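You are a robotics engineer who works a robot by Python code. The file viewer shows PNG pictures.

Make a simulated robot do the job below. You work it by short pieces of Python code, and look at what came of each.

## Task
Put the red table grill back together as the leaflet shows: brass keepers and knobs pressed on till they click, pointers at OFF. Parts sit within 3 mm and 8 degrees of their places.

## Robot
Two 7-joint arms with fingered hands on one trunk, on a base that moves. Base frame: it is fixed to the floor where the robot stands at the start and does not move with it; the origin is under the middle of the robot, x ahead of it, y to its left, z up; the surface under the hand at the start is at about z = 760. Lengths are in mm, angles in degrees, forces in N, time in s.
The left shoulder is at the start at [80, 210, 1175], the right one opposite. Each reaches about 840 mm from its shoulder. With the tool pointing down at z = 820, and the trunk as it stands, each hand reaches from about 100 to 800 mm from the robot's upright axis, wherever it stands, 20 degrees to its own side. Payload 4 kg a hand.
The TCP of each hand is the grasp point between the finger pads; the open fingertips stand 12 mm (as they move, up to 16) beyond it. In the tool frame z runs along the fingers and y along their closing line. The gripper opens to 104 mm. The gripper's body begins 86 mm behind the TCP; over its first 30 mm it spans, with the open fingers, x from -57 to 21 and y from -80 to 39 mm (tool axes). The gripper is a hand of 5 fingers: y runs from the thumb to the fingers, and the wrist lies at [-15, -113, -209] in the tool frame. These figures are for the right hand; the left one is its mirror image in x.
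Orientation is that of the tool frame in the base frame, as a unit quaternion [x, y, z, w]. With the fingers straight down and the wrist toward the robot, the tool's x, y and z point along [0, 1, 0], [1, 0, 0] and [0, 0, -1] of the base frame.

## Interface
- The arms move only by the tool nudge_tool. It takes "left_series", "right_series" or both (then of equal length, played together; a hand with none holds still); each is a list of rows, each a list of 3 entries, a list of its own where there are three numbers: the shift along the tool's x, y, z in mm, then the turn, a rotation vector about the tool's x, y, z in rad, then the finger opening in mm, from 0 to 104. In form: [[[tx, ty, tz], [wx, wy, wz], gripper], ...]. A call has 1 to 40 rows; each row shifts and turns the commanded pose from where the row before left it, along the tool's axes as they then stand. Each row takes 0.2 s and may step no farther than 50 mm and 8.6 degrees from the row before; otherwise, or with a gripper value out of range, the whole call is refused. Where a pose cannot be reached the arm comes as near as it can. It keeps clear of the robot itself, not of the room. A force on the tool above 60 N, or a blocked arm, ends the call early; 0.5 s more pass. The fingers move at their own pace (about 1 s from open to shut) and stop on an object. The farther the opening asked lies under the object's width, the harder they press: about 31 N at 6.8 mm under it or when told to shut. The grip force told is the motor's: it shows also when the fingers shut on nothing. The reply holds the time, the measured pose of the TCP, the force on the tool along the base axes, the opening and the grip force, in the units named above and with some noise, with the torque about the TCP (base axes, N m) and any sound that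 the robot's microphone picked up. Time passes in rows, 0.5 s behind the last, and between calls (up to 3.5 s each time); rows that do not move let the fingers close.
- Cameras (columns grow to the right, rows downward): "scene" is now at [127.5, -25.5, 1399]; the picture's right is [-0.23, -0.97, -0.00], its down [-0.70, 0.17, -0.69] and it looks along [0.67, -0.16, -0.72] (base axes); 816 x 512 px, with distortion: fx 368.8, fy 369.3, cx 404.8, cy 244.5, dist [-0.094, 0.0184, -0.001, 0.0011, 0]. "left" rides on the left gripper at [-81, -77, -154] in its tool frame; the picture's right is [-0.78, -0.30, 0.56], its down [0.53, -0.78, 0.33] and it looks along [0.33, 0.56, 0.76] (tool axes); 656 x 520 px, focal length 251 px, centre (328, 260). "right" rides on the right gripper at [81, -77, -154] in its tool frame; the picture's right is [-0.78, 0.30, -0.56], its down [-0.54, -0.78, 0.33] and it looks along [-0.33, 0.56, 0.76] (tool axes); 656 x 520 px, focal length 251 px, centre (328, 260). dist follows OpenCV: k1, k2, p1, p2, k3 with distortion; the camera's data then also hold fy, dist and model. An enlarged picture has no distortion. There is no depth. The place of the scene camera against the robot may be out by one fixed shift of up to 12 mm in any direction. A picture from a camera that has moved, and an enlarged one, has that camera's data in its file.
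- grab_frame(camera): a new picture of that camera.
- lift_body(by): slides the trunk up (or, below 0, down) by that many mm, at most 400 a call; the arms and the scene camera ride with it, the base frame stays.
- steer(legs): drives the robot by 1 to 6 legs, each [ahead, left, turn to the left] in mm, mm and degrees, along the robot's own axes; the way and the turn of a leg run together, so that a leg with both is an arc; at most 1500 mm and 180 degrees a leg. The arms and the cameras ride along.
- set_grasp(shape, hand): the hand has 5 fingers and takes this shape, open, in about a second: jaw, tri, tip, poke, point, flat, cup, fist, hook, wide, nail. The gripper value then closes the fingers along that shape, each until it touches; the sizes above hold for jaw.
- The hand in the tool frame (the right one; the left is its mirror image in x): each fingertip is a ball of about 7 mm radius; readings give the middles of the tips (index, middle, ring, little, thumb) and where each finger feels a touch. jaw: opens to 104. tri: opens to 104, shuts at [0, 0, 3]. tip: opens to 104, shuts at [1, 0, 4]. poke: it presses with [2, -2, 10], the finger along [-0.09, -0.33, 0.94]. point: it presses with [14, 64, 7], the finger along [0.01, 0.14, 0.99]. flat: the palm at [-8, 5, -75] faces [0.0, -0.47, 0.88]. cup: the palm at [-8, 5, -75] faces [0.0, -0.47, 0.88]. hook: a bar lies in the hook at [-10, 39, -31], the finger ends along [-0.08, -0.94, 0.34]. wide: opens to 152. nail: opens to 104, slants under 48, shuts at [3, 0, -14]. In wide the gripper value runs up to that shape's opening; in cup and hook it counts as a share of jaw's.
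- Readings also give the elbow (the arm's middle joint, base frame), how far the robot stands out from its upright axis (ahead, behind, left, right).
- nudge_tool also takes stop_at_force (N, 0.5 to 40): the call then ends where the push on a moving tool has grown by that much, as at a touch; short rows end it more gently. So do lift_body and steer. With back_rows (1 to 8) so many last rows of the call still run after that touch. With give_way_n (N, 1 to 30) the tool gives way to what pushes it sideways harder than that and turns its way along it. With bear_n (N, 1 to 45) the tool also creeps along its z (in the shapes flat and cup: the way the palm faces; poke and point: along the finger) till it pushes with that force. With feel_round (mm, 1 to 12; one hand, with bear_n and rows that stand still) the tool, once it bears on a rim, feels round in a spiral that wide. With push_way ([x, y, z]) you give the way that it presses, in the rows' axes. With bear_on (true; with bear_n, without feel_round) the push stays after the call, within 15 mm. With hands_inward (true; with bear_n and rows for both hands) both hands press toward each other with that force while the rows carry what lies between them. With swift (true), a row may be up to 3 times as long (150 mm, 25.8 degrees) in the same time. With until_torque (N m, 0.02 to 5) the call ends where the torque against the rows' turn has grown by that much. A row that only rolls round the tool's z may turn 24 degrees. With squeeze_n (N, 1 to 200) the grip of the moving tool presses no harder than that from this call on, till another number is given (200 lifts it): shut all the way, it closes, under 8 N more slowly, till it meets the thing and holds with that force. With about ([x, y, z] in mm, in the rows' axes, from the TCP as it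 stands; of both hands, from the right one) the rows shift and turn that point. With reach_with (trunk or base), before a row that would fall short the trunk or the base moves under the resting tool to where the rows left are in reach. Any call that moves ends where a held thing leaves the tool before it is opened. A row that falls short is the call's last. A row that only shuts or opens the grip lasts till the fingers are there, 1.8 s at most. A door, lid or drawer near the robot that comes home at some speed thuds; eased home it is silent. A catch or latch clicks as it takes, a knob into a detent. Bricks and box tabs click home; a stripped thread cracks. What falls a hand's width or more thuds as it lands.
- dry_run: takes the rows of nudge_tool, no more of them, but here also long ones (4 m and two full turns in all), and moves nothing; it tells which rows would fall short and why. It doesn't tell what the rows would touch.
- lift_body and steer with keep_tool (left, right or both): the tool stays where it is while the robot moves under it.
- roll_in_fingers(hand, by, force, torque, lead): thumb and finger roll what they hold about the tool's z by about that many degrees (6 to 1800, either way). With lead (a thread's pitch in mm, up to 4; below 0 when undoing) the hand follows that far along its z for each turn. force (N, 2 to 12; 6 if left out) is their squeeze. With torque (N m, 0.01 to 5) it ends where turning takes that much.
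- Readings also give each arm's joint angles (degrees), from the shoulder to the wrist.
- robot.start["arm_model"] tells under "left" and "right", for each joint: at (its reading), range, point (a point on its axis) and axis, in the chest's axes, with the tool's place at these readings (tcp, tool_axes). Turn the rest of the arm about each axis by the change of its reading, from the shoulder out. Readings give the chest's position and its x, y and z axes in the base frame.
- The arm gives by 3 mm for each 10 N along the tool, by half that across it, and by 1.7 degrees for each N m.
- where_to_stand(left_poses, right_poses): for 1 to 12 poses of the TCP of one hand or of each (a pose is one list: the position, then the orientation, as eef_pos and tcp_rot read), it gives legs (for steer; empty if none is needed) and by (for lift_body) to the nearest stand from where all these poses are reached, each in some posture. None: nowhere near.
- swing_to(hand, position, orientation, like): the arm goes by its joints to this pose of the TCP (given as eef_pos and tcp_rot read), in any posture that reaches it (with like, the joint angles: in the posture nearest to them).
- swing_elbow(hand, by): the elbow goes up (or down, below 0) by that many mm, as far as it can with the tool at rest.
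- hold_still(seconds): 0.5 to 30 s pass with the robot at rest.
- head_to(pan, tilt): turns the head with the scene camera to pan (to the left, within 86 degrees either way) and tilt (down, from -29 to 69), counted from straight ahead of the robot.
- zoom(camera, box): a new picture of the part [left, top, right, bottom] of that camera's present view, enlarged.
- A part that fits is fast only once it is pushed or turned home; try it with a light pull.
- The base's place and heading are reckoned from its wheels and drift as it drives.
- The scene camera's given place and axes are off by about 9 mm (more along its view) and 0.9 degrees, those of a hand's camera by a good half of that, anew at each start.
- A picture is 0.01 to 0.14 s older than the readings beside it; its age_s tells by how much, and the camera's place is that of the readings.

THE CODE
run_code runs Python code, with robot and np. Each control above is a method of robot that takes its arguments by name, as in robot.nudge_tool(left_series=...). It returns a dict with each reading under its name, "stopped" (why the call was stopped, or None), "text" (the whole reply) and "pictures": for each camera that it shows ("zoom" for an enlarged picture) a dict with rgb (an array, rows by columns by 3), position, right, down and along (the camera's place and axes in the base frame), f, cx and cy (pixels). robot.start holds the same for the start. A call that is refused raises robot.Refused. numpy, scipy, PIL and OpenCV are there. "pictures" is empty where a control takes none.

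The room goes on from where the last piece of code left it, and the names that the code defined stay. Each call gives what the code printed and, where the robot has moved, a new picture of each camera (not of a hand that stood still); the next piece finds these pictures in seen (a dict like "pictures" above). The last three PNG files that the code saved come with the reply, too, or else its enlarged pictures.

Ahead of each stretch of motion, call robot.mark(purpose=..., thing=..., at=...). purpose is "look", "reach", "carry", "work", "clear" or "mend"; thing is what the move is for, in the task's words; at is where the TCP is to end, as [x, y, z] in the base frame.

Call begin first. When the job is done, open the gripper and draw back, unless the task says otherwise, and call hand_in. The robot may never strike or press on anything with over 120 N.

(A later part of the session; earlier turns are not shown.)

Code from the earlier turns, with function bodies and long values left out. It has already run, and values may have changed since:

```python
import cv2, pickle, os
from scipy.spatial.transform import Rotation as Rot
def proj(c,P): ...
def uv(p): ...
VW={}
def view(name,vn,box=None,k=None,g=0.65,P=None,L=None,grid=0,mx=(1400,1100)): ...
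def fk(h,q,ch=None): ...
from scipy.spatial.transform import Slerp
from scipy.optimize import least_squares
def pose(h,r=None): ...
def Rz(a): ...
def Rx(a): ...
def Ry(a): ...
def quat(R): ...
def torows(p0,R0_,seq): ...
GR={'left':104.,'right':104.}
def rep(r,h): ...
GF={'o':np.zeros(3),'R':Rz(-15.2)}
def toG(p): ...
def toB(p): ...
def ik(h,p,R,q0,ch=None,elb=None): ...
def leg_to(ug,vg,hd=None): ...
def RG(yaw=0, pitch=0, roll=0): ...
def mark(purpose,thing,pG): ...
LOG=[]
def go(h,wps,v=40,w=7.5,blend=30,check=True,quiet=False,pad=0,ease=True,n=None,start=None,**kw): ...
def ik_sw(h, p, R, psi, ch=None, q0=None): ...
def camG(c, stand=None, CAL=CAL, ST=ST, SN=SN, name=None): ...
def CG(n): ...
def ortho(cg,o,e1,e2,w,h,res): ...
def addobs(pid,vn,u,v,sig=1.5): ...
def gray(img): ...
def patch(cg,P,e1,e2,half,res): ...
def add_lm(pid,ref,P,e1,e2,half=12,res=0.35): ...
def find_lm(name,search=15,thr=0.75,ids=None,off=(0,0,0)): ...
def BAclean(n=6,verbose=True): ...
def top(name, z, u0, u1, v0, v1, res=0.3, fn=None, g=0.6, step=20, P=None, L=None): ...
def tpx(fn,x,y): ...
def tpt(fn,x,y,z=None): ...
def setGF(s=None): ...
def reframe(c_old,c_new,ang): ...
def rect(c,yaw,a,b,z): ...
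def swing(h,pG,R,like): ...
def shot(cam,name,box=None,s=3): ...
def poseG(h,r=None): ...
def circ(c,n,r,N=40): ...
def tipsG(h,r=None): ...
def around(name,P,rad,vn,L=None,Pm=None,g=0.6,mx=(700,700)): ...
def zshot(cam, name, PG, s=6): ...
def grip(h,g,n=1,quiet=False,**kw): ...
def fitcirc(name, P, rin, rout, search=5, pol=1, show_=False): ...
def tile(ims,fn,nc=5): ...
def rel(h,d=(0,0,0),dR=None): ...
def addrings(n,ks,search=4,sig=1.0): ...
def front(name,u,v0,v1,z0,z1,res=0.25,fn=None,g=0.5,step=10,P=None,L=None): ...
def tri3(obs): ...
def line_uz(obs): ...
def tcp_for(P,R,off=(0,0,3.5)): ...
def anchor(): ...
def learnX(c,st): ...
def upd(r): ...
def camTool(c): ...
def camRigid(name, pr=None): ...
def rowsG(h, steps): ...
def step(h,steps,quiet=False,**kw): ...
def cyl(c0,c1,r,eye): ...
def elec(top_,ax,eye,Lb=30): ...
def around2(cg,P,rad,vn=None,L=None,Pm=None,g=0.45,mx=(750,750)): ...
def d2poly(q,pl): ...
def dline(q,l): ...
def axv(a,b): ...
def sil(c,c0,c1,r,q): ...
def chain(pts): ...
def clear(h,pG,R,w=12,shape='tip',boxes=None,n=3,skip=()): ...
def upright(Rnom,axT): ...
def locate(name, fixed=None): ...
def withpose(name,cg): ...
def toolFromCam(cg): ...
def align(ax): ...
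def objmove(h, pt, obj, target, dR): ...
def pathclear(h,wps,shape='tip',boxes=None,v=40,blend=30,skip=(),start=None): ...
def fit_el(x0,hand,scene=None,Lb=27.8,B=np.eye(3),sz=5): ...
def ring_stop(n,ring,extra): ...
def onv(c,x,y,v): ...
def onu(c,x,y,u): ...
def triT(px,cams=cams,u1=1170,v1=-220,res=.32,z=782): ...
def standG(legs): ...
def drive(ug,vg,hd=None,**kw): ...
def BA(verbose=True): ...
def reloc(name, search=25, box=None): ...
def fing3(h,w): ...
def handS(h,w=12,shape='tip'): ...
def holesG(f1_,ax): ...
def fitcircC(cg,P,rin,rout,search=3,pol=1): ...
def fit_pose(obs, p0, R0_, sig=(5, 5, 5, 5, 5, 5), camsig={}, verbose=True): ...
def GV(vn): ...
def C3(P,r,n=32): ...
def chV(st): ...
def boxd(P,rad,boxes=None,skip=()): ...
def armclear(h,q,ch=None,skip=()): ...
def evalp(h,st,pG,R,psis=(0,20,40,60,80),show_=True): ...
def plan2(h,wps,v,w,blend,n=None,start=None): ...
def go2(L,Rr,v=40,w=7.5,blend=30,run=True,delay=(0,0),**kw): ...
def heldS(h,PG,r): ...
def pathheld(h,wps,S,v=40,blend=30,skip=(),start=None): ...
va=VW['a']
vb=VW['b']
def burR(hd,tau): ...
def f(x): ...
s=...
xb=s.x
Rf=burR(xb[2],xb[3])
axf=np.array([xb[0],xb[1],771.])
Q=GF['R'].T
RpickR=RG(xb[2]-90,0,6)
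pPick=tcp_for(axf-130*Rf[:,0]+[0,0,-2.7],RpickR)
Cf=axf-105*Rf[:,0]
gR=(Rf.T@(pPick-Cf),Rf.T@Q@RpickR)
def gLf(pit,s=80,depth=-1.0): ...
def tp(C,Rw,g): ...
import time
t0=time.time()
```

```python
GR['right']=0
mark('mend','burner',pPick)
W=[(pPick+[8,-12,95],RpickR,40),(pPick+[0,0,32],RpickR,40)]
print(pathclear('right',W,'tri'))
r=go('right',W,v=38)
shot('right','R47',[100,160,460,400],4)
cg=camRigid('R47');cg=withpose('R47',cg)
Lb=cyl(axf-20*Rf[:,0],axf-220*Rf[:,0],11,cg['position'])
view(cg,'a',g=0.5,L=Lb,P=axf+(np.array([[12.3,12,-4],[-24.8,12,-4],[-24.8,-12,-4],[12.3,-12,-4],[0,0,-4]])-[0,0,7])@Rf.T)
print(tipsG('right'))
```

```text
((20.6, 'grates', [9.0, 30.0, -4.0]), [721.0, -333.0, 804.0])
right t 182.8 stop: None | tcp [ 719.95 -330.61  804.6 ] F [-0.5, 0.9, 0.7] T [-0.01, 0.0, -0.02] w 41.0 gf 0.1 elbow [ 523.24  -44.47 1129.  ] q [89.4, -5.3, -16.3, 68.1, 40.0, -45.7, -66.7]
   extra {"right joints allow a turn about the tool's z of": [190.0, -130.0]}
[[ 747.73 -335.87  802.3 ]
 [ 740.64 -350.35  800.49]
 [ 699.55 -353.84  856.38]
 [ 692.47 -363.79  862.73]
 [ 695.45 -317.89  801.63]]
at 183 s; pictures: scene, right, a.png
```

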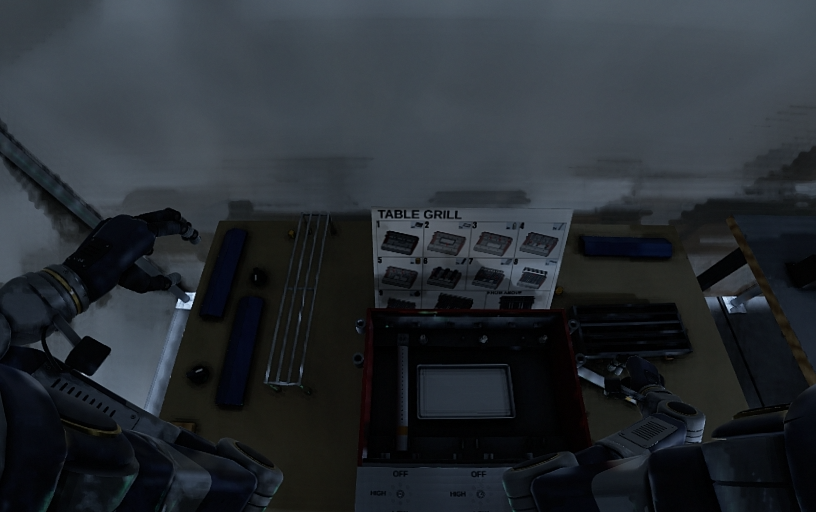

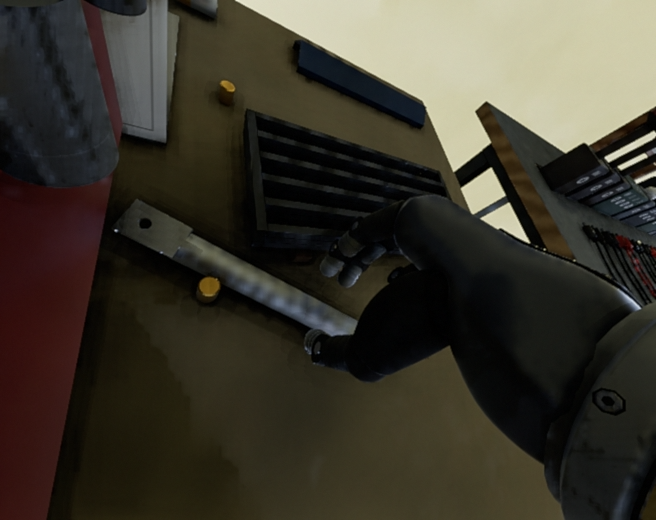

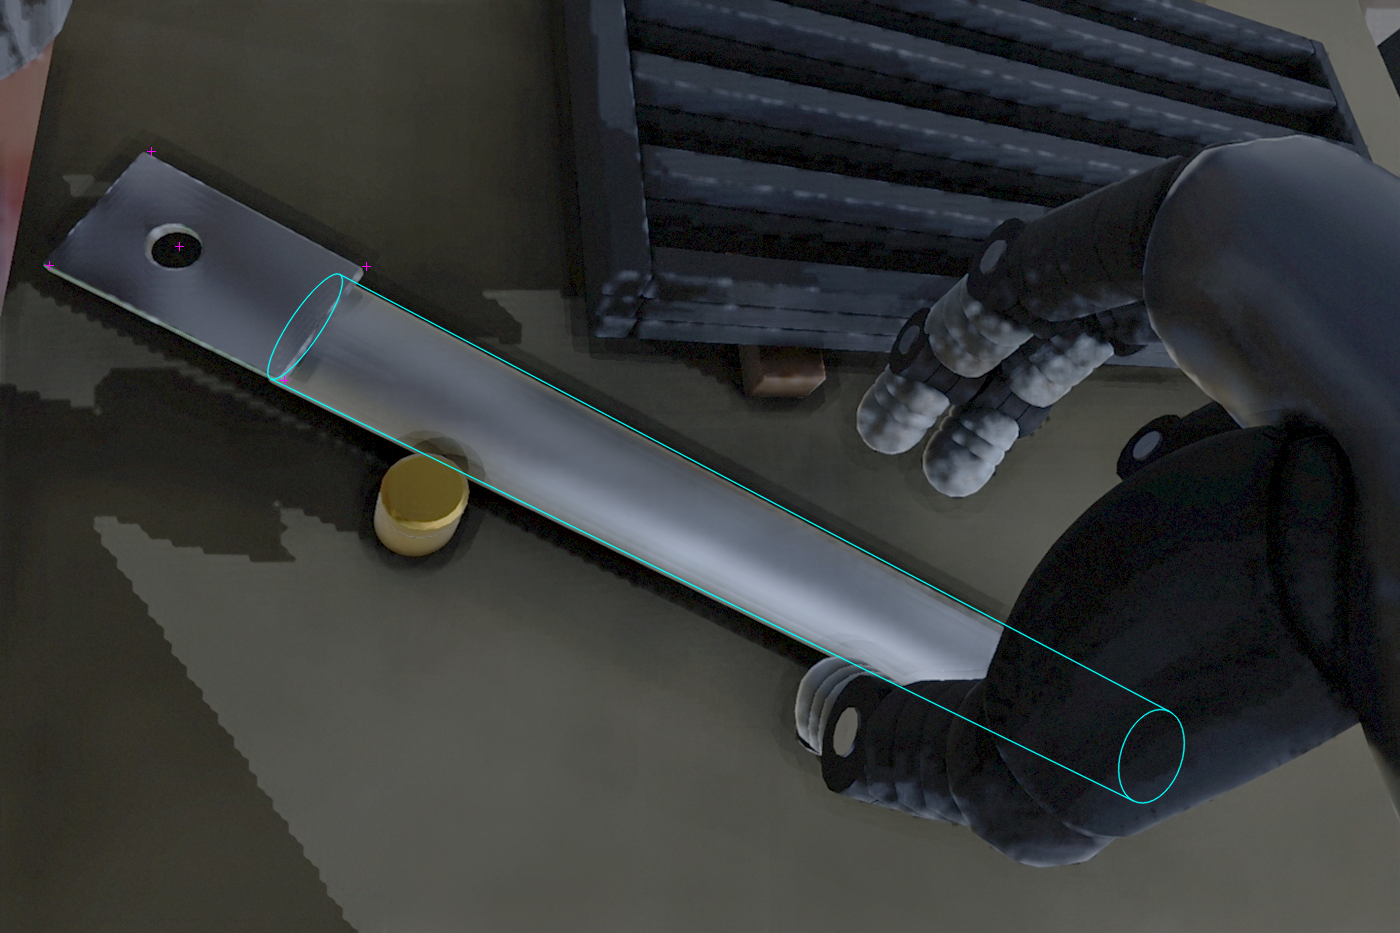

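```python
pR,RR_=poseG('right');tg=pPick+[0.2,0.3,-1.5];d=tg-pR;print(d)
r=step('right',[(d*[.4,.4,.25],None,38),(d*[.4,.4,.25],None,36),(d*[.2,.2,.25],None,35),(d*[0,0,.15],None,35),(d*[0,0,.1],None,35)],stop_at_force=2)
print(tipsG('right'))
r=grip('right',0,squeeze_n=12)
print(tipsG('right'))
shot('right','R48',[100,160,460,400],4);view(CG('R48'),'a',g=0.5)
```

```text
[  0.97  -2.2  -34.32]
right t 185.0 stop: stopped in row 5 (right hand): the force on the tool changed by as much as was asked; the commanded pose now lies on the row's line, as far along as the tool got | tcp [ 721.18 -333.08  772.4 ] F [-0.3, 0.1, 0.7] T [-0.01, 0.03, -0.01] w 33.6 gf 0.2 elbow [ 513.71  -60.52 1127.7 ] q [88.1, -1.8, -16.8, 58.6, 45.4, -40.4, -71.7]
   extra {'right_touch': [None, [-12.9, 23.1, 11.7], None, None, None], "right joints allow a turn about the tool's z of": [20.0, -80.0], 'stopped in row 5 (right hand)': "the force on the tool changed by as much as was asked; the commanded pose now lies on the row's line, as far along as the tool got"}
[[ 747.08 -338.03  769.43]
 [ 739.35 -352.23  767.25]
 [ 699.77 -356.57  825.67]
 [ 693.72 -366.1   830.63]
 [ 698.6  -320.    769.74]]
right t 186.5 stop: None | tcp [ 720.36 -331.84  772.9 ] F [-0.1, 0.3, 0.1] T [0.01, 0.0, -0.01] w 16.8 gf 11.9 elbow [ 518.94  -62.53 1126.3 ] q [88.1, -1.9, -16.7, 58.5, 45.4, -40.4, -71.8]
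   extra {'left_mean force': [0.16, -0.04, -0.13], 'right_mean force': [-0.14, -0.34, 0.54], 'right_touch': [[9.4, 9.6, 4.4], [-9.4, 10.2, 2.7], None, None, [0.2, -10.4, 3.2]], "right joints allow a turn about the tool's z of": [20.0, -80.0]}
   tips [[9.1, 14.9, 3.5], [-8.3, 15.0, 2.7], [-25.3, -6.7, -60.9], [-35.9, -6.7, -65.2], [0.4, -17.6, 2.9]]
[[ 737.96 -330.92  770.37]
 [ 729.54 -346.13  769.34]
 [ 699.11 -356.08  830.82]
 [ 693.73 -365.67  833.99]
 [ 705.35 -322.62  770.06]]
at 186 s; pictures: scene, right, a.png
```

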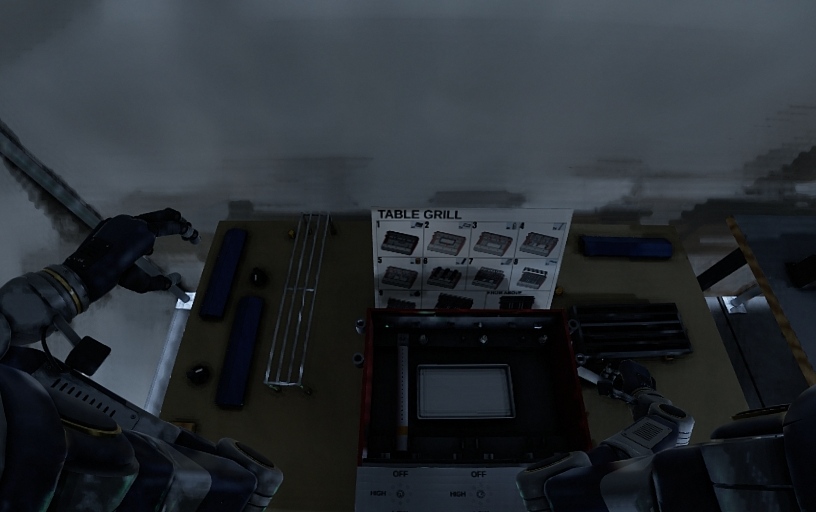

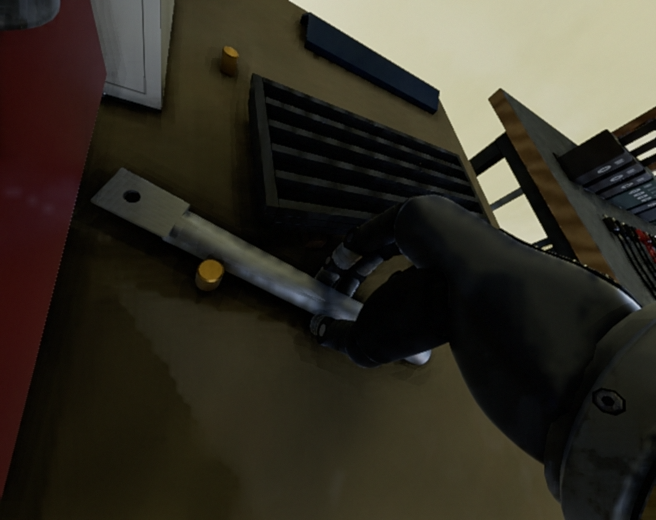

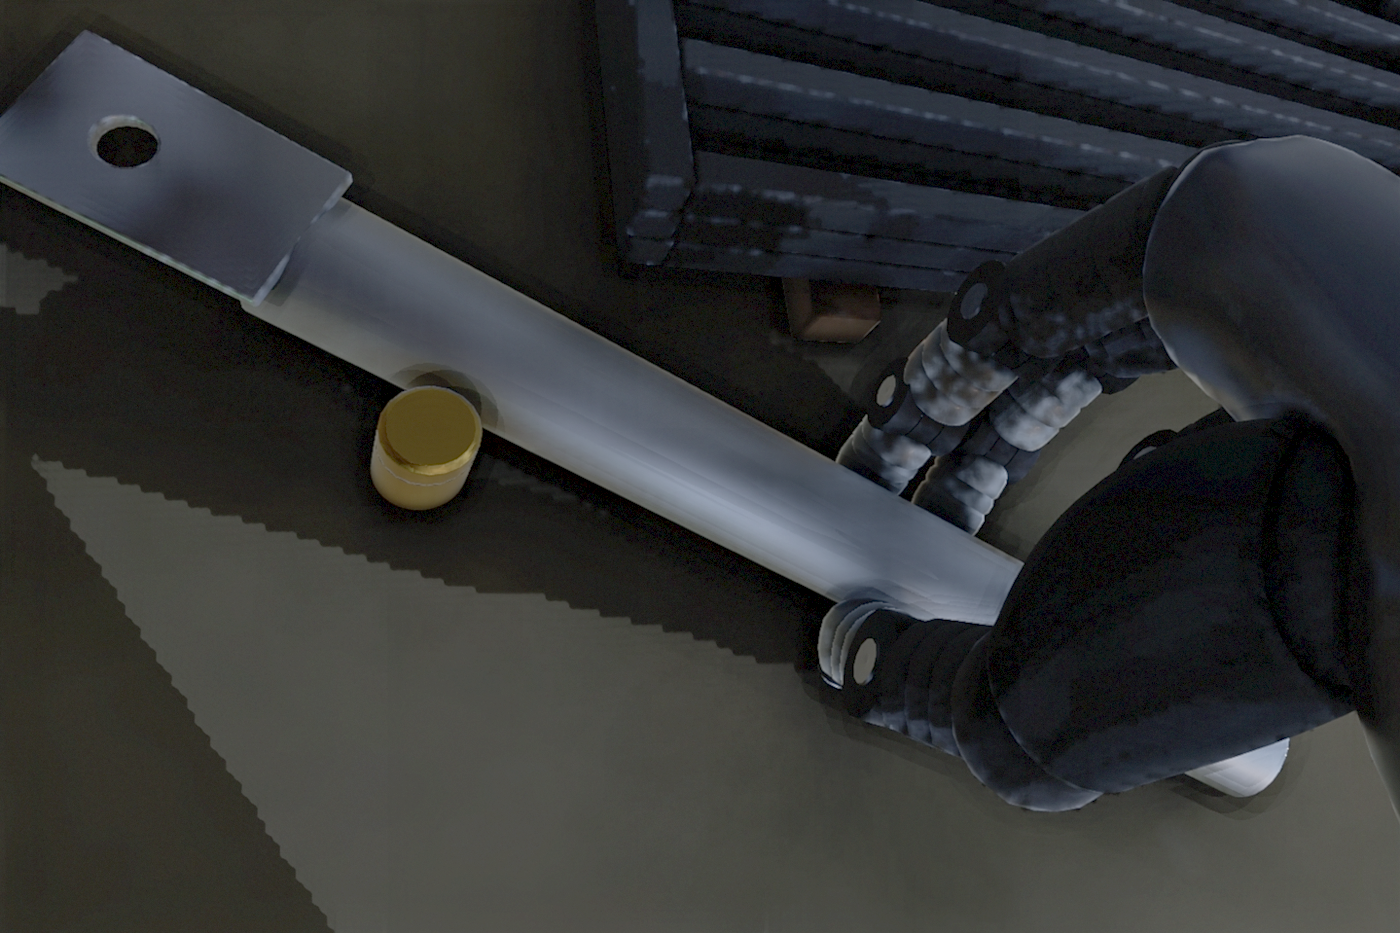

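```python
import re
for t in LOG[-16:]:
    o=[]
    for h in('left','right'):
        m=re.search(h+r'_touch: (.*)',t)
        if m:
            o.append((h,re.search(h+r'_grip_width: (.*)',t).group(1),re.search(h+r'_gripper_force: (.*)',t).group(1),'tips',re.search(h+r'_fingertips: (.*)',t).group(1),'touch',m.group(1),re.search(h+r'_eef_pos: (.*)',t).group(1)))
    print(re.search(r'clock: (.*)',t).group(1),*o)
```

```text
130.8
154.6
156.8
158.1 ('left', '19.1', '16.4', 'tips', '[[-9.0, 14.4, 5.0], [9.2, 14.0, 3.5], [24.0, -7.0, -57.6], [36.7, -8.1, -63.6], [0.0, -17.6, 1.7]]', 'touch', '[[-9.3, 9.1, 2.6], [9.0, 8.8, 1.8], -, -, [-0.5, -11.9, 2.5]]', '[1019.0, -99.3, 772.9]')
159.6 ('left', '16.9', '16.0', 'tips', '[[-7.8, 13.6, 3.9], [9.2, 14.0, 3.5], [25.4, -3.8, -65.8], [37.2, -5.8, -69.9], [0.1, -16.6, 2.9]]', 'touch', '[[-7.2, 9.6, 3.8], [8.6, 8.8, 3.0], -, -, [0.5, -12.6, 2.0]]', '[1017.9, -98.0, 801.0]')
163.2 ('left', '16.5', '15.8', 'tips', '[[-7.8, 13.6, 3.9], [9.2, 14.0, 3.5], [25.4, -3.8, -65.8], [37.2, -5.8, -69.9], [1.5, -17.8, 3.1]]', 'touch', '[[-7.8, 8.7, 3.0], [9.0, 9.1, 3.3], -, -, [0.8, -12.4, 2.2]]', '[689.0, -142.8, 879.3]')
164.2 ('left', '16.5', '16.1', 'tips', '[[-7.8, 13.6, 3.9], [9.2, 14.0, 3.5], [25.4, -3.8, -65.8], [37.2, -5.8, -69.9], [1.5, -17.8, 3.1]]', 'touch', '[[-7.3, 9.2, 3.2], [8.7, 9.2, 2.8], -, -, [1.3, -12.4, 1.6]]', '[691.6, -144.2, 867.6]')
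165.8 ('left', '16.5', '15.9', 'tips', '[[-7.8, 13.6, 3.9], [9.2, 14.0, 3.5], [25.4, -3.8, -65.8], [37.2, -5.8, -69.9], [1.5, -17.8, 3.1]]', 'touch', '[[-7.8, 8.8, 1.8], [9.0, 8.9, 2.2], -, -, [0.9, -12.5, 2.5]]', '[692.6, -144.0, 852.7]')
167.3
172.1
173.6 ('right', '36.2', '0.1', 'tips', '[[7.5, 25.6, 4.6], [-8.6, 25.8, 3.6], [-24.6, -7.0, -56.2], [-36.5, -7.6, -62.0], [-0.6, -26.5, 3.1]]', 'touch', '[[7.6, 25.7, 12.3], [-12.7, 23.8, 12.4], -, -, -]', '[871.6, -721.9, 776.7]')
175.1 ('right', '15.8', '16.3', 'tips', '[[10.1, 14.9, 3.9], [-9.6, 16.5, 3.9], [-24.9, -7.0, -60.0], [-35.3, -7.0, -66.6], [-0.2, -15.9, 3.3]]', 'touch', '[[9.4, 11.6, 4.5], [-8.9, 10.9, 3.7], -, -, [0.3, -11.2, 3.2]]', '[871.8, -722.5, 775.4]')
179.1
182.8
185.0 ('right', '33.6', '0.2', 'tips', '[[8.0, 25.0, 3.9], [-8.3, 25.2, 4.4], [-25.3, -7.0, -56.2], [-36.0, -7.6, -62.3], [0.1, -26.1, 2.6]]', 'touch', '[-, [-12.9, 23.1, 11.7], -, -, -]', '[612.0, -601.1, 772.4]')
186.5 ('right', '16.8', '11.9', 'tips', '[[9.1, 14.9, 3.5], [-8.3, 15.0, 2.7], [-25.3, -6.7, -60.9], [-35.9, -6.7, -65.2], [0.4, -17.6, 2.9]]', 'touch', '[[9.4, 9.6, 4.4], [-9.4, 10.2, 2.7], -, -, [0.2, -10.4, 3.2]]', '[611.5, -599.7, 772.9]')
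at 186 s; pictures: none, as the robot has not moved
```

```python
r=grip('right',0,squeeze_n=2,quiet=True)
r=step('right',[((0,0,-1.6),None,0),((0,0,-1.4),None,0)])
print(r['right_fingertips'])
r=grip('right',0,squeeze_n=12)
r=step('right',[((0,0,5),None,0),((-2,-5,10),None,0),((-4,-8,12),None,0)])
print(r['right_fingertips'])
shot('right','R49',[70,140,460,400],4);view(CG('R49'),'a',g=0.5)
```

```text
right t 188.1 stop: None | tcp [ 721.23 -332.45  772.4 ] F [0.0, -0.5, 5.0] T [-0.06, -0.05, 0.06] w 16.6 gf 1.6 elbow [ 519.08  -63.93 1127.  ] q [88.0, -1.8, -16.7, 58.3, 45.9, -40.1, -72.3]
   extra {'right_touch': [[9.0, 8.8, 4.0], [-11.9, 11.6, 10.1], None, None, [-0.4, -12.2, 3.1]], "right joints allow a turn about the tool's z of": [20.0, -80.0]}
[[9.1, 14.9, 3.5], [-9.3, 15.2, 4.0], [-24.8, -7.3, -60.1], [-36.3, -7.9, -66.0], [0.7, -17.8, 2.6]]
right t 188.9 stop: None | tcp [ 720.16 -333.54  771.2 ] F [0.4, 1.0, 5.9] T [-0.04, -0.04, 0.04] w 16.7 gf 12.1 elbow [ 519.08  -63.93 1127.  ] q [88.0, -1.7, -16.7, 58.1, 46.0, -40.1, -72.3]
   extra {'left_mean force': [0.03, 0.13, -0.13], 'right_mean force': [0.41, -0.65, 4.5], 'right_touch': [[8.3, 10.3, 3.5], [-11.4, 11.2, 5.5], None, None, [0.2, -12.4, 3.8]], "right joints allow a turn about the tool's z of": [20.0, -80.0]}
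   tips [[7.5, 13.5, 4.0], [-8.8, 15.1, 2.5], [-25.1, -5.4, -63.0], [-37.3, -5.6, -68.0], [-0.1, -17.4, 2.8]]
right t 190.0 stop: None | tcp [ 714.59 -345.63  797.2 ] F [-0.3, -0.8, -0.7] T [-0.02, 0.03, 0.02] w 16.4 gf 12.3 elbow [ 520.31  -59.31 1125.2 ] q [88.7, -2.4, -14.9, 64.2, 41.9, -45.5, -68.8]
   extra {'right_touch': [[7.4, 9.7, 3.7], [-9.2, 9.6, 2.6], None, None, [0.6, -11.9, 2.9]], "right joints allow a turn about the tool's z of": [30.0, -100.0]}
[[7.8, 15.5, 4.3], [-8.8, 15.1, 2.5], [-24.6, -3.7, -65.3], [-36.6, -4.6, -69.4], [-0.1, -17.4, 2.8]]
at 190 s; pictures: scene, right, a.png
```

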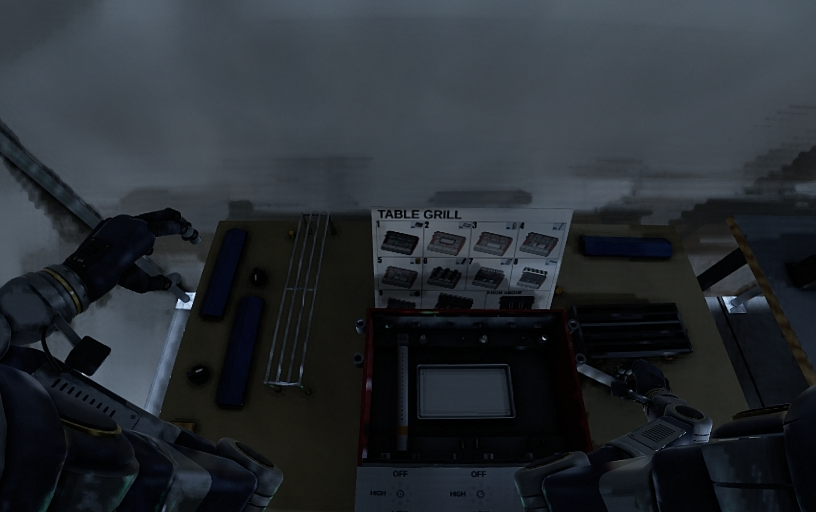

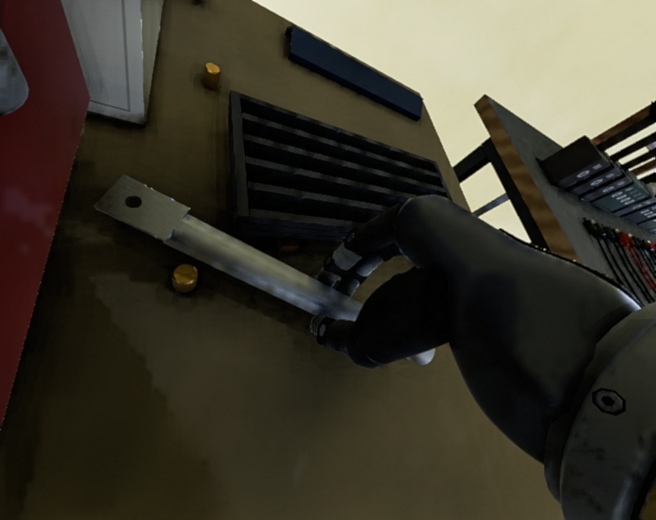

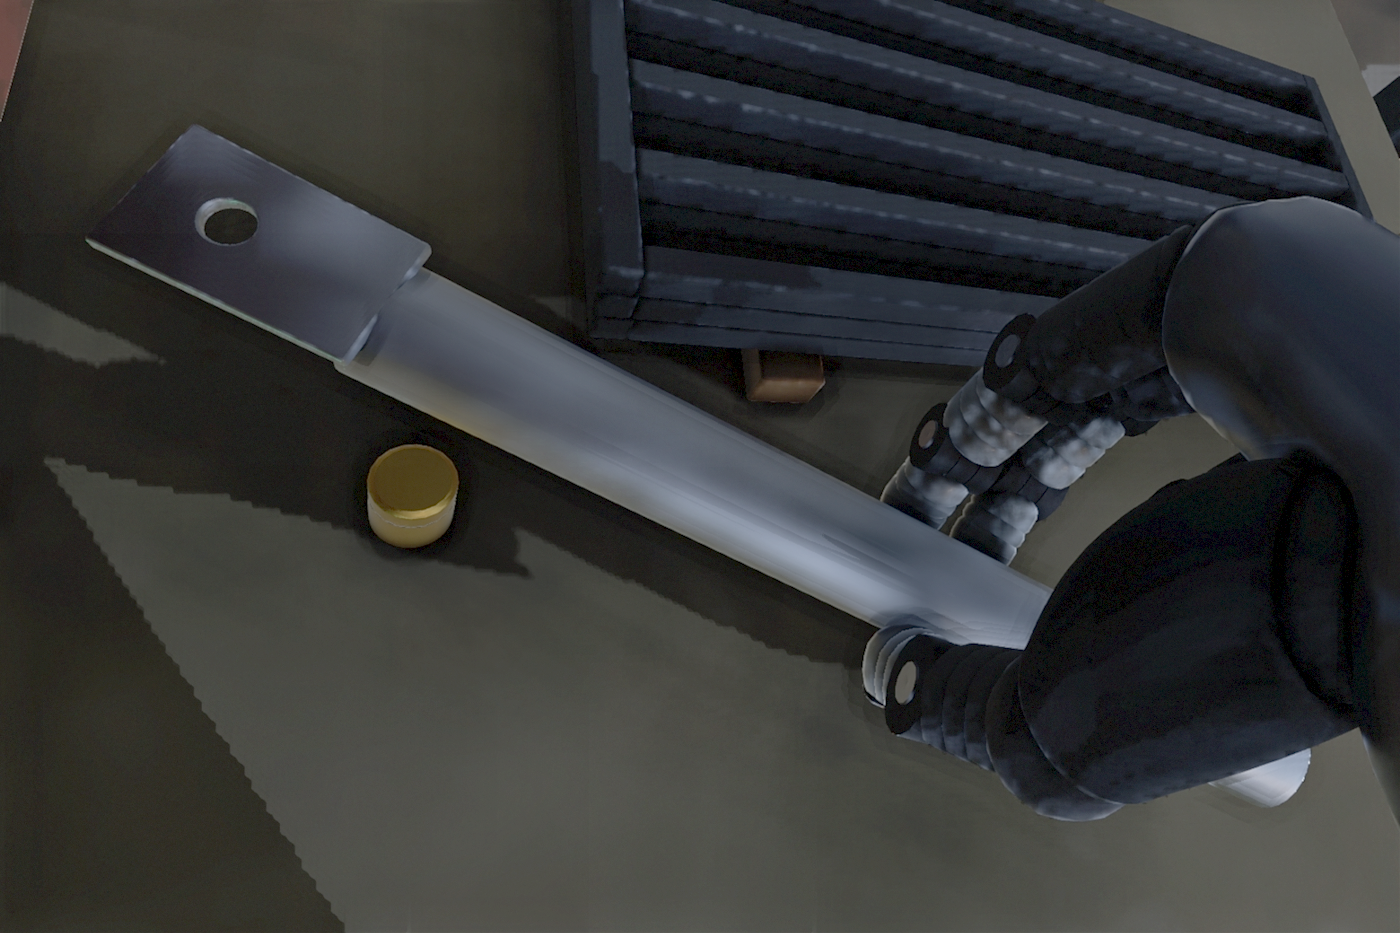

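```python
def tabfit(vn,px,p0,R0,tubepts=(),face=-4,verbose=True):
    # burner pose in the tool frame from a hand-camera view
    c=camTool(VW[vn]);c.update({k:VW[vn][k] for k in('f','cx','cy')})
    M=[[12.3,12,face],[-24.8,12,face],[-24.8,-12,face],[12.3,-12,face],[0,0,face]]
    def f(x):
        R=Rot.from_rotvec(np.radians(x[3:])).as_matrix()@R0;T=lambda m: p0+x[:3]+np.array(m,float)@R.T
        e=[v for m,q in zip(M,px) if q is not None for v in proj(c,T(m))[0]-q]
        L=cyl(T([-20,0,7]),T([-220,0,7]),11,c['position'])[2:]
        for q in tubepts: e.append(min([dline(np.array(q,float),proj(c,l)) for l in L],key=abs))
        return e
    s=least_squares(f,np.zeros(6));R=Rot.from_rotvec(np.radians(s.x[3:])).as_matrix()@R0;p=p0+s.x[:3]
    A=p+R@[0,0,7];a=R[:,0];X0=A-a*A[0]/a[0]
    if verbose: print('hole',p.round(1),'a',a.round(3),'n',R[:,2].round(3),'axis at x=0',X0.round(2),'rms',np.sqrt(np.mean(s.fun**2)).round(2))
    return p,R
Rt0=gR[1].T;pt0=gR[1].T@(np.array([105,0,-7])-gR[0])
tabfit('a',[(195,123),(431,247),(343,361),(85,240),(226,221)],pt0,Rt0,[(500,303),(850,482),(1030,579),(400,400),(600,492),(840,608)])
r=upd(robot.hold_still(seconds=2));rep(r,'right')
shot('right','R50',[70,140,460,400],4);view(CG('R50'),'b',g=0.5)
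def shiftpx(v1,v2,q,h=45,s=25):
    A=gray(VW[v1]['img']);B_=gray(VW[v2]['img']);x,y=q;T=A[y-h:y+h,x-h:x+h];S=B_[y-h-s:y+h+s,x-h-s:x+h+s]
    m=cv2.matchTemplate(cv2.GaussianBlur(S,(0,0),1.5),cv2.GaussianBlur(T,(0,0),1.5),cv2.TM_CCOEFF_NORMED);_,sc,_,(a,b)=cv2.minMaxLoc(m);return a-s,b-s,round(sc,2)
print(shiftpx('a','b',(226,221)),shiftpx('a','b',(1290,770),30,15))
```

```text
hole [129.6  -3.7  14.3] a [ 0.99 -0.02  0.14] n [-0.13  0.19  0.97] axis at x=0 [0.   0.12 3.25] rms 1.49
right t 192.0 stop: None | tcp [ 714.73 -345.8   797.2 ] F [0.5, 0.3, -1.1] T [0.01, 0.01, -0.01] w 16.4 gf 12.1 elbow [ 520.31  -59.31 1125.2 ] q [88.7, -2.3, -14.9, 64.2, 41.9, -45.5, -68.7]
   extra {'left_mean force': [0.14, -0.19, 0.1], 'right_mean force': [0.25, -0.01, -1.05], 'right_touch': [[7.8, 9.7, 4.7], [-8.7, 10.2, 3.2], None, None, [0.0, -12.3, 3.3]]}
(0, 0, 0.99) (0, 0, 1.0)
at 192 s; pictures: scene, b.png
```

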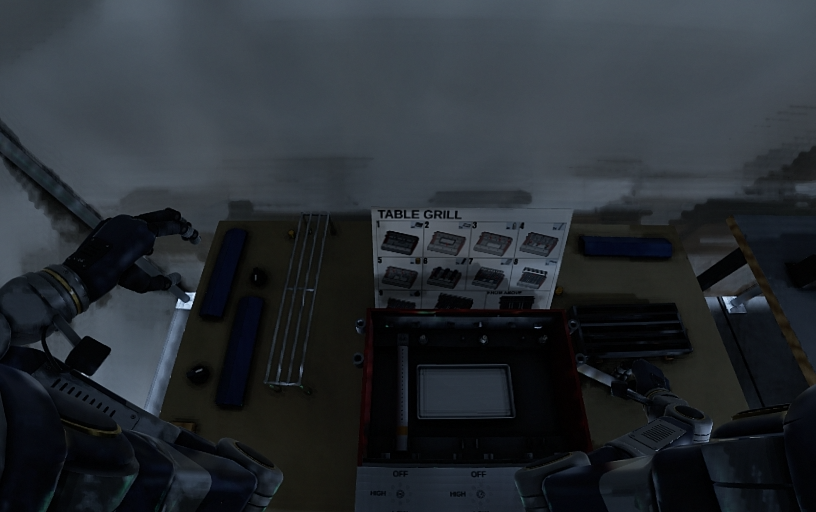

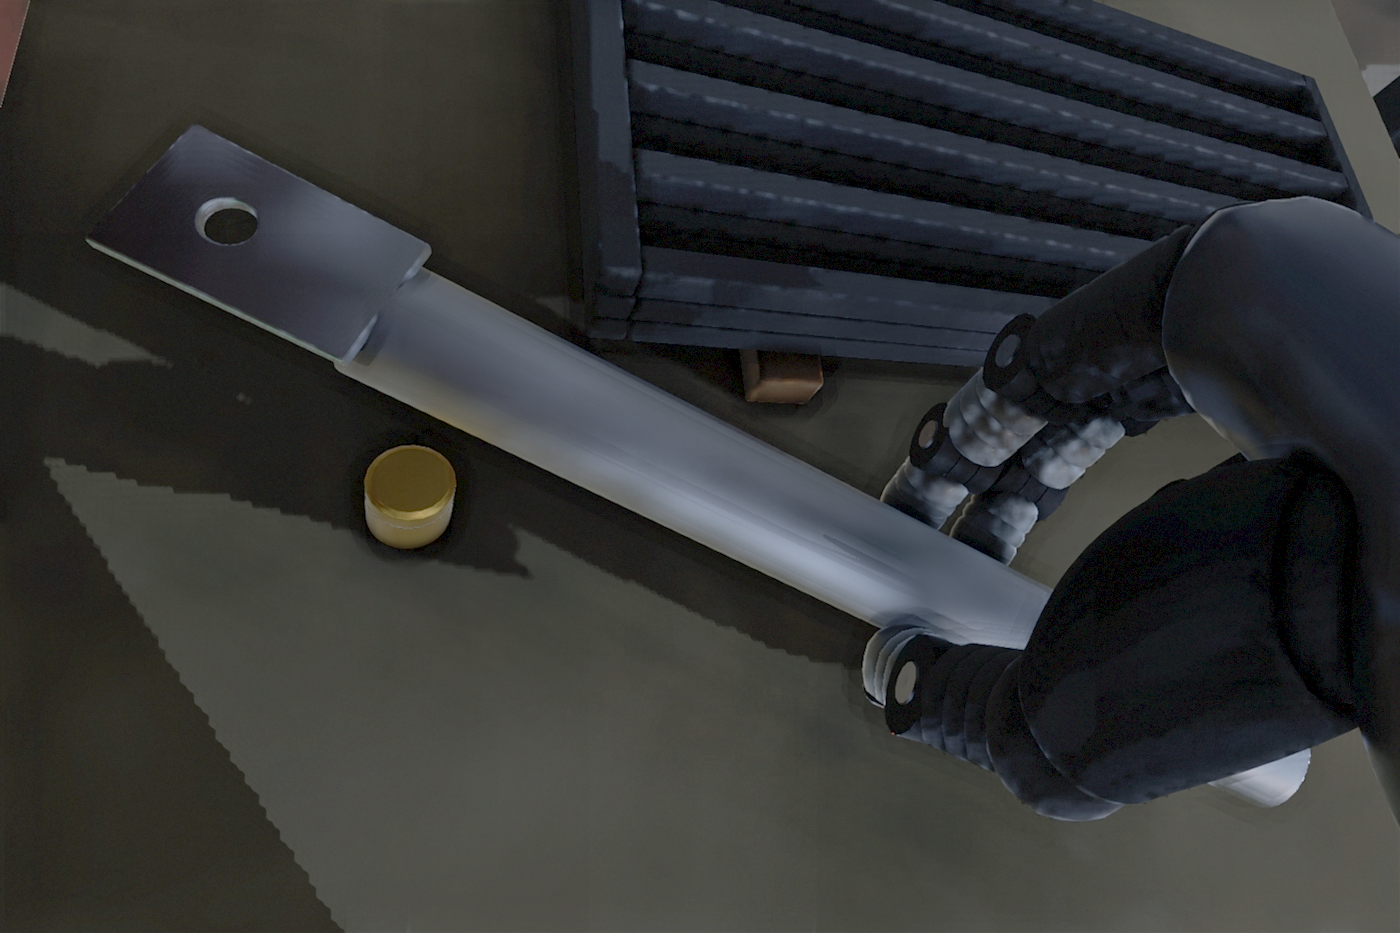

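```python
pT,RT=tabfit('b',[(195,123),(431,247),(343,361),(85,240),(226,221)],pt0,Rt0,[(500,303),(850,482),(1030,579),(400,400),(600,492),(840,608)],verbose=False)
CT=pT+RT@[-105,0,7]
gR=(-RT.T@CT,RT.T)
pit=-15;gL=gLf(pit,80,-1.5)
Rw=Ry(-30)@Rx(-(62-pit)+5);Ch=np.array([790,110,1170.])
pr,Rr_=tp(Ch,Rw,gR);pl,Rl=tp(Ch,Rw,gL)
pl0=pl-Q@Rl[:,2]*55
pR,RR_=pose('right');sl=Slerp([0,1],Rot.from_matrix([RR_,Rr_]))
print('angle',np.degrees(Rot.from_matrix(RR_.T@Rr_).magnitude()))
WR=[([700,-385,880],sl(0.12).as_matrix(),0),([715,-330,1030],sl(0.5).as_matrix(),0),([750,-120,1130],sl(0.82).as_matrix(),0),(pr,Rr_,0)]
WL=[(pl0,Rl,52)]
SB=np.c_[pT+np.array([[-s_,0,7] for s_ in np.linspace(-2,209,22)])@RT.T,np.full(22,13)]
print(pathheld('right',WR,SB,skip=('table',)),pathclear('right',WR,'tri'))
for w_ in WR: print(w_[0],'z',(Q@w_[1][:,2]).round(2));evalp('right',None,w_[0],w_[1],(0,30))
print('L');evalp('left',None,pl,Rl,(0,30));evalp('left',None,pl0,Rl,(0,30))
go2(WL,WR,v=32,w=6,run=False,delay=(10,0))
```

```text
angle 116.5530049380332
((12.9, 'grates'), [712.0, -352.0, 810.0]) ((29.2, 'table', [-11.0, 11.0, 4.0]), [714.0, -348.0, 801.0])
[700, -385, 880] z [-0.03  0.31 -0.95]
   psi 0 q [ 76.   9.  -0.  71.  29. -72. -48.] err 0.0 margin 31(j1) arm (132.0, 'stem-130') E [ 532. -116. 1128.]
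   psi 30 q [-50. -21. 103.  71.  48. -61. -33.] err 0.0 margin 44(j3) arm (151.7, 'front') E [ 444. -156. 1146.]
[715, -330, 1030] z [-0.2   0.86 -0.47]
   psi 0 q [  84.   31.  -23.   65.   44. -115.   -5.] err 3.7 margin 0(j6) arm (176.9, 'front') E [ 532. -226. 1160.]
   psi 30 q [  97.   36.  -48.   65.   60. -108.    1.] err 0.0 margin 7(j6) arm (197.6, 'front') E [ 489. -251. 1177.]
[750, -120, 1130] z [-0.19  0.97  0.15]
   psi 0 q [ -71.  -20.  107.   88.   87. -115.   47.] err 6.7 margin 0(j6) arm (157.0, 'stem-130') E [ 474. -176. 1144.]
   psi 30 q [ -69.  -24.  102.   88.   91. -113.   47.] err 0.0 margin 2(j6) arm (168.0, 'front') E [ 465. -193. 1152.]
[ 768.72  107.12 1156.05] z [-0.12  0.87  0.48]
   psi 0 q [ 11. -14.  -0.  99.  86. -91.  60.] err 0.0 margin 24(j6) arm (150.5, 'stem-130') E [ 437.  -72. 1140.]
   psi 30 q [-58. -24.  46.  99. 106. -69.  58.] err 0.0 margin 42(j2) arm (164.1, 'stem-130') E [ 440. -195. 1159.]
L
   psi 0 q [   5.    4.   -2.   98.   94.  -94. -108.] err 0.0 margin 21(j6) arm (179.4, 'front') E [ 526.  332. 1125.]
   psi 30 q [  75.   24.  -91.   98.  115.  -72. -114.] err 0.0 margin 32(j1) arm (254.3, 'sock738_1') E [ 540.  452. 1151.]
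   psi 0 q [  14.    4.   -2.  103.   98. -103. -102.] err 0.0 margin 12(j6) arm (179.3, 'front') E [ 526.  331. 1125.]
   psi 30 q [  86.   24.  -91.  103.  116.  -80. -109.] err 0.0 margin 21(j1) arm (279.8, 'rack') E [ 518.  457. 1153.]
27 DRY: right hand would fall short: row 19, 20, 21, 22, 23, 24, 25, 26 (row 19: joint 1, 6 at its end (1 is at the shoulder); short by 32.0 mm and 5.0 degrees; another posture of the arm reaches the last pose; with reach_with the robot looks for a place from which the rows are in reach)
left fingertips at the last pose, as now bent (base frame): [[779.0, -160.0, 1223.0], [793.0, -164.0, 1233.0], [823.0, -100.0, 1242.0], [833.0, -95.0, 1249.0], [818.0, -136.0, 1185.0]]
right fingertips at the last pose, as now bent (base frame): [[776.0, -179.0, 1150.0], [761.0, -175.0, 1142.0], [732.0, -236.0, 1117.0], [721.0, -237.0, 1110.0], [752.0, -189.0, 1171.0]]
at 192 s; pictures: scene
```

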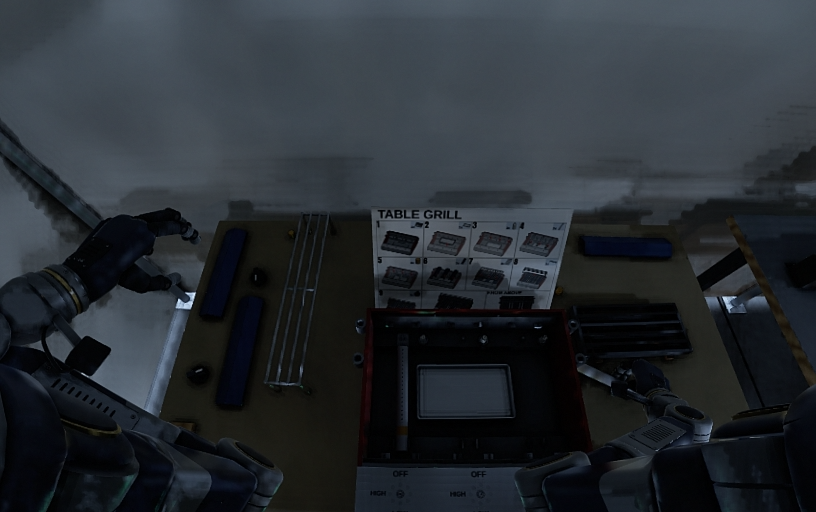

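```python
def jpath(h,q0,q1,n=4,g=0,ch=None):
    out=[]
    for t in np.linspace(0,1,n+1)[1:]:
        p,R,_=fk(h,np.array(q0)+(np.array(q1)-np.array(q0))*t,ch);out.append((toG(p),R,g))
    return out
for Ch in([860,100,1170.],[890,100,1190.]):
    Ch=np.array(Ch);pr,Rr_=tp(Ch,Rw,gR);pl,Rl=tp(Ch,Rw,gL);pl0=pl-Q@Rl[:,2]*50
    print('==',Ch);o=evalp('right',None,pr,Rr_,(0,20,40));evalp('left',None,pl0,Rl,(0,20,40))
    sl=Slerp([0,1],Rot.from_matrix([RR_,Rr_]))
    WR=[([720,-385,890],sl(0.05).as_matrix(),0),([800,-290,1020],sl(0.25).as_matrix(),0),([840,-90,1100],sl(0.6).as_matrix(),0),(pr,Rr_,0)]
    for w_ in WR[:-1]: print(w_[0],'z',(Q@w_[1][:,2]).round(2));evalp('right',None,w_[0],w_[1],(0,30))
    print(pathheld('right',WR,SB,skip=('table','grates')),pathclear('right',WR,'tri'))
    WL=[(pl0,Rl,52)]
    go2(WL,WR,v=32,w=6,run=False,delay=(10,0))
```

```text
== [ 860.  100. 1170.]
   psi 0 q [-17.   0.  27.  88.  86. -91.  63.] err 0.0 margin 24(j6) arm (136.6, 'stem-130') E [ 507.  -85. 1127.]
   psi 20 q [-88. -14.  84.  88. 100. -77.  62.] err 0.0 margin 19(j1) arm (143.5, 'stem-130') E [ 503. -161. 1136.]
   psi 40 q [-95. -27.  76.  88. 116. -64.  57.] err 0.0 margin 12(j1) arm (164.1, 'back2') E [ 518. -232. 1163.]
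   psi 0 q [   8.   16.   -0.   89.   96.  -98. -104.] err 0.0 margin 17(j6) arm (189.9, 'wallL') E [ 590.  340. 1132.]
   psi 20 q [  47.   22.  -52.   89.  110.  -85. -107.] err 0.0 margin 30(j6) arm (247.9, 'wallL') E [ 586.  417. 1144.]
   psi 40 q [  60.   35.  -77.   89.  126.  -72. -114.] err 0.0 margin 38(j5) arm (258.2, 'leaf26') E [ 596.  487. 1178.]
[720, -385, 890] z [ 0.02  0.18 -0.98]
   psi 0 q [ 73.   5.  -0.  77.  31. -66. -50.] err 0.0 margin 34(j1) arm (130.3, 'stem-130') E [ 526.  -93. 1126.]
   psi 30 q [-41. -20.  91.  77.  46. -54. -33.] err 0.0 margin 46(j2) arm (150.2, 'front') E [ 435. -140. 1145.]
[800, -290, 1020] z [-0.11  0.53 -0.84]
   psi 0 q [ 54.  14.   0.  92.  25. -99.  -8.] err 0.0 margin 16(j6) arm (140.0, 'stem-130') E [ 557. -133. 1131.]
   psi 30 q [105.  28. -69.  92.  47. -86.   9.] err 0.0 margin 2(j1) arm (174.1, 'front') E [ 473. -212. 1158.]
[840, -90, 1100] z [-0.22  0.93 -0.29]
   psi 0 q [  34.   14.    0.   93.   49. -114.   37.] err 0.0 margin 1(j6) arm (143.1, 'stem-130') E [ 570. -120. 1131.]
   psi 30 q [ 85.  28. -69.  93.  73. -95.  48.] err 0.0 margin 20(j6) arm (175.1, 'front') E [ 517. -223. 1158.]
((10.1, 'sock808_-1'), [740.0, -362.0, 922.0]) ((29.4, 'table', [-11.0, 11.0, 4.0]), [715.0, -348.0, 801.0])
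27 DRY: every row is in reach
left fingertips at the last pose, as now bent (base frame): [[845.0, -191.0, 1221.0], [859.0, -195.0, 1230.0], [889.0, -130.0, 1239.0], [898.0, -126.0, 1247.0], [884.0, -167.0, 1183.0]]
right fingertips at the last pose, as now bent (base frame): [[841.0, -205.0, 1150.0], [827.0, -201.0, 1142.0], [798.0, -262.0, 1117.0], [786.0, -263.0, 1110.0], [818.0, -216.0, 1171.0]]
== [ 890.  100. 1190.]
   psi 0 q [  8.   6.   1.  86.  86. -90.  67.] err 0.0 margin 25(j6) arm (135.9, 'stem-130') E [ 537.  -90. 1127.]
   psi 20 q [ 69.  15. -74.  86. 100. -77.  66.] err 0.0 margin 38(j1) arm (144.6, 'stem-130') E [ 534. -165. 1136.]
   psi 40 q [ 73.  29. -93.  86. 117. -64.  61.] err 0.0 margin 34(j1) arm (176.9, 'leaf25') E [ 548. -234. 1165.]
   psi 0 q [   8.   23.   -0.   85.   96.  -98. -102.] err 0.0 margin 17(j6) arm (199.5, 'wallL') E [ 623.  344. 1141.]
   psi 20 q [  37.   28.  -42.   85.  111.  -85. -105.] err 0.0 margin 30(j6) arm (249.2, 'rack') E [ 620.  418. 1153.]
   psi 40 q [  51.   39.  -69.   85.  127.  -73. -112.] err 0.0 margin 37(j5) arm (259.3, 'leaf26') E [ 628.  484. 1187.]
[720, -385, 890] z [ 0.02  0.18 -0.98]
   psi 0 q [ 73.   5.  -0.  77.  31. -66. -50.] err 0.0 margin 34(j1) arm (130.3, 'stem-130') E [ 526.  -93. 1126.]
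   psi 30 q [-41. -20.  91.  77.  46. -54. -33.] err 0.0 margin 46(j2) arm (150.2, 'front') E [ 435. -140. 1145.]
[800, -290, 1020] z [-0.11  0.53 -0.84]
   psi 0 q [ 54.  14.   0.  92.  25. -99.  -8.] err 0.0 margin 16(j6) arm (140.0, 'stem-130') E [ 557. -133. 1131.]
   psi 30 q [105.  28. -69.  92.  47. -86.   9.] err 0.0 margin 2(j1) arm (174.1, 'front') E [ 473. -212. 1158.]
[840, -90, 1100] z [-0.22  0.93 -0.29]
   psi 0 q [  34.   14.    0.   93.   49. -114.   37.] err 0.0 margin 1(j6) arm (143.1, 'stem-130') E [ 570. -120. 1131.]
   psi 30 q [ 85.  28. -69.  93.  73. -95.  48.] err 0.0 margin 20(j6) arm (175.1, 'front') E [ 517. -223. 1158.]
((10.1, 'sock808_-1'), [740.0, -362.0, 922.0]) ((29.4, 'table', [-11.0, 11.0, 4.0]), [715.0, -348.0, 801.0])
27 DRY: every row is in reach
left fingertips at the last pose, as now bent (base frame): [[874.0, -198.0, 1241.0], [888.0, -202.0, 1250.0], [917.0, -138.0, 1259.0], [927.0, -133.0, 1267.0], [912.0, -174.0, 1203.0]]
right fingertips at the last pose, as now bent (base frame): [[871.0, -212.0, 1170.0], [856.0, -208.0, 1162.0], [827.0, -269.0, 1137.0], [816.0, -270.0, 1130.0], [847.0, -223.0, 1191.0]]
at 192 s; pictures: scene
```

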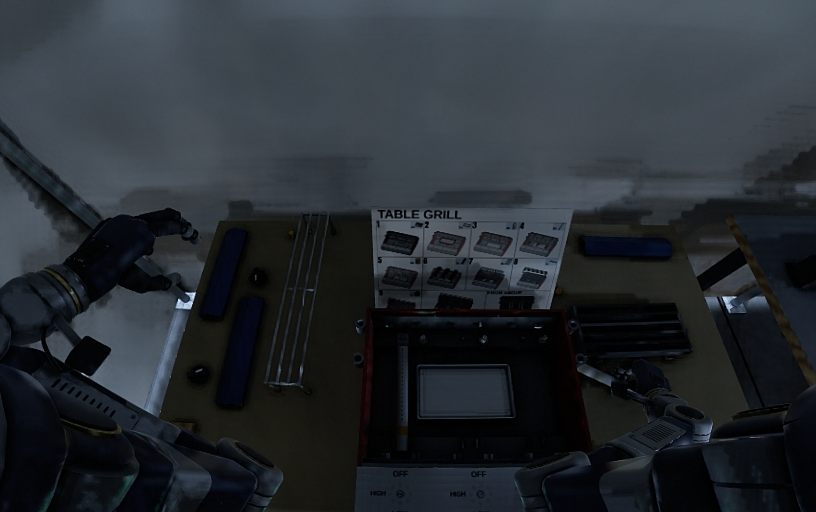

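```python
Ch=np.array([885,100,1180.]);pr,Rr_=tp(Ch,Rw,gR);pl,Rl=tp(Ch,Rw,gL);pl0=pl-Q@Rl[:,2]*50
sl=Slerp([0,1],Rot.from_matrix([RR_,Rr_]))
WR=[([712,-395,900],sl(0.05).as_matrix(),0),([795,-310,1025],sl(0.25).as_matrix(),0),([842,-90,1105],sl(0.6).as_matrix(),0),(pr,Rr_,0)]
print(pathheld('right',WR,SB,skip=('table','grates')))
mark('mend','burner',pr)
r=go2([(pl0,Rl,50)],WR,v=28,w=5.5,delay=(12,0))
if r['stopped'] is None:
    shot('right','R51',[70,140,460,400],4);view(CG('R51'),'a',g=0.5)
    shot('left','L51',[130,130,560,420],3);view(CG('L51'),'c',g=0.5)
    print(shiftpx('b','a',(226,221)))
```

```text
((15.8, 'wallR'), [715.0, -348.0, 801.0])
left t 198.8 stop: None | tcp [ 892.99  141.44 1215.7 ] F [-0.3, -0.3, 0.5] T [-0.02, 0.0, -0.02] w 48.6 gf 0.0 elbow [ 608.87  390.67 1146.3 ] q [32.0, 23.2, -32.7, 85.2, 106.1, -89.0, -105.6]
   extra {'right_touch': [[8.2, 9.8, 4.6], [-9.2, 10.7, 3.5], None, None, [-0.5, -10.1, 3.4]], "left joints allow a turn about the tool's z of": [100.0, -230.0], "right joints allow a turn about the tool's z of": [90.0, -130.0]}
right t 198.8 stop: None | tcp [ 861.14   95.58 1165.8 ] F [0.3, -0.4, -1.7] T [0.0, 0.01, -0.03] w 16.1 gf 11.9 elbow [ 526.95  -98.35 1128.5 ] q [31.9, 4.9, -24.9, 85.5, 87.8, -88.6, 64.8]
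   extra {'right_touch': [[8.2, 9.8, 4.6], [-9.2, 10.7, 3.5], None, None, [-0.5, -10.1, 3.4]], "left joints allow a turn about the tool's z of": [100.0, -230.0], "right joints allow a turn about the tool's z of": [90.0, -130.0]}
(16, 13, 0.41)
at 199 s; pictures: scene, right, left, a.png, c.png
```

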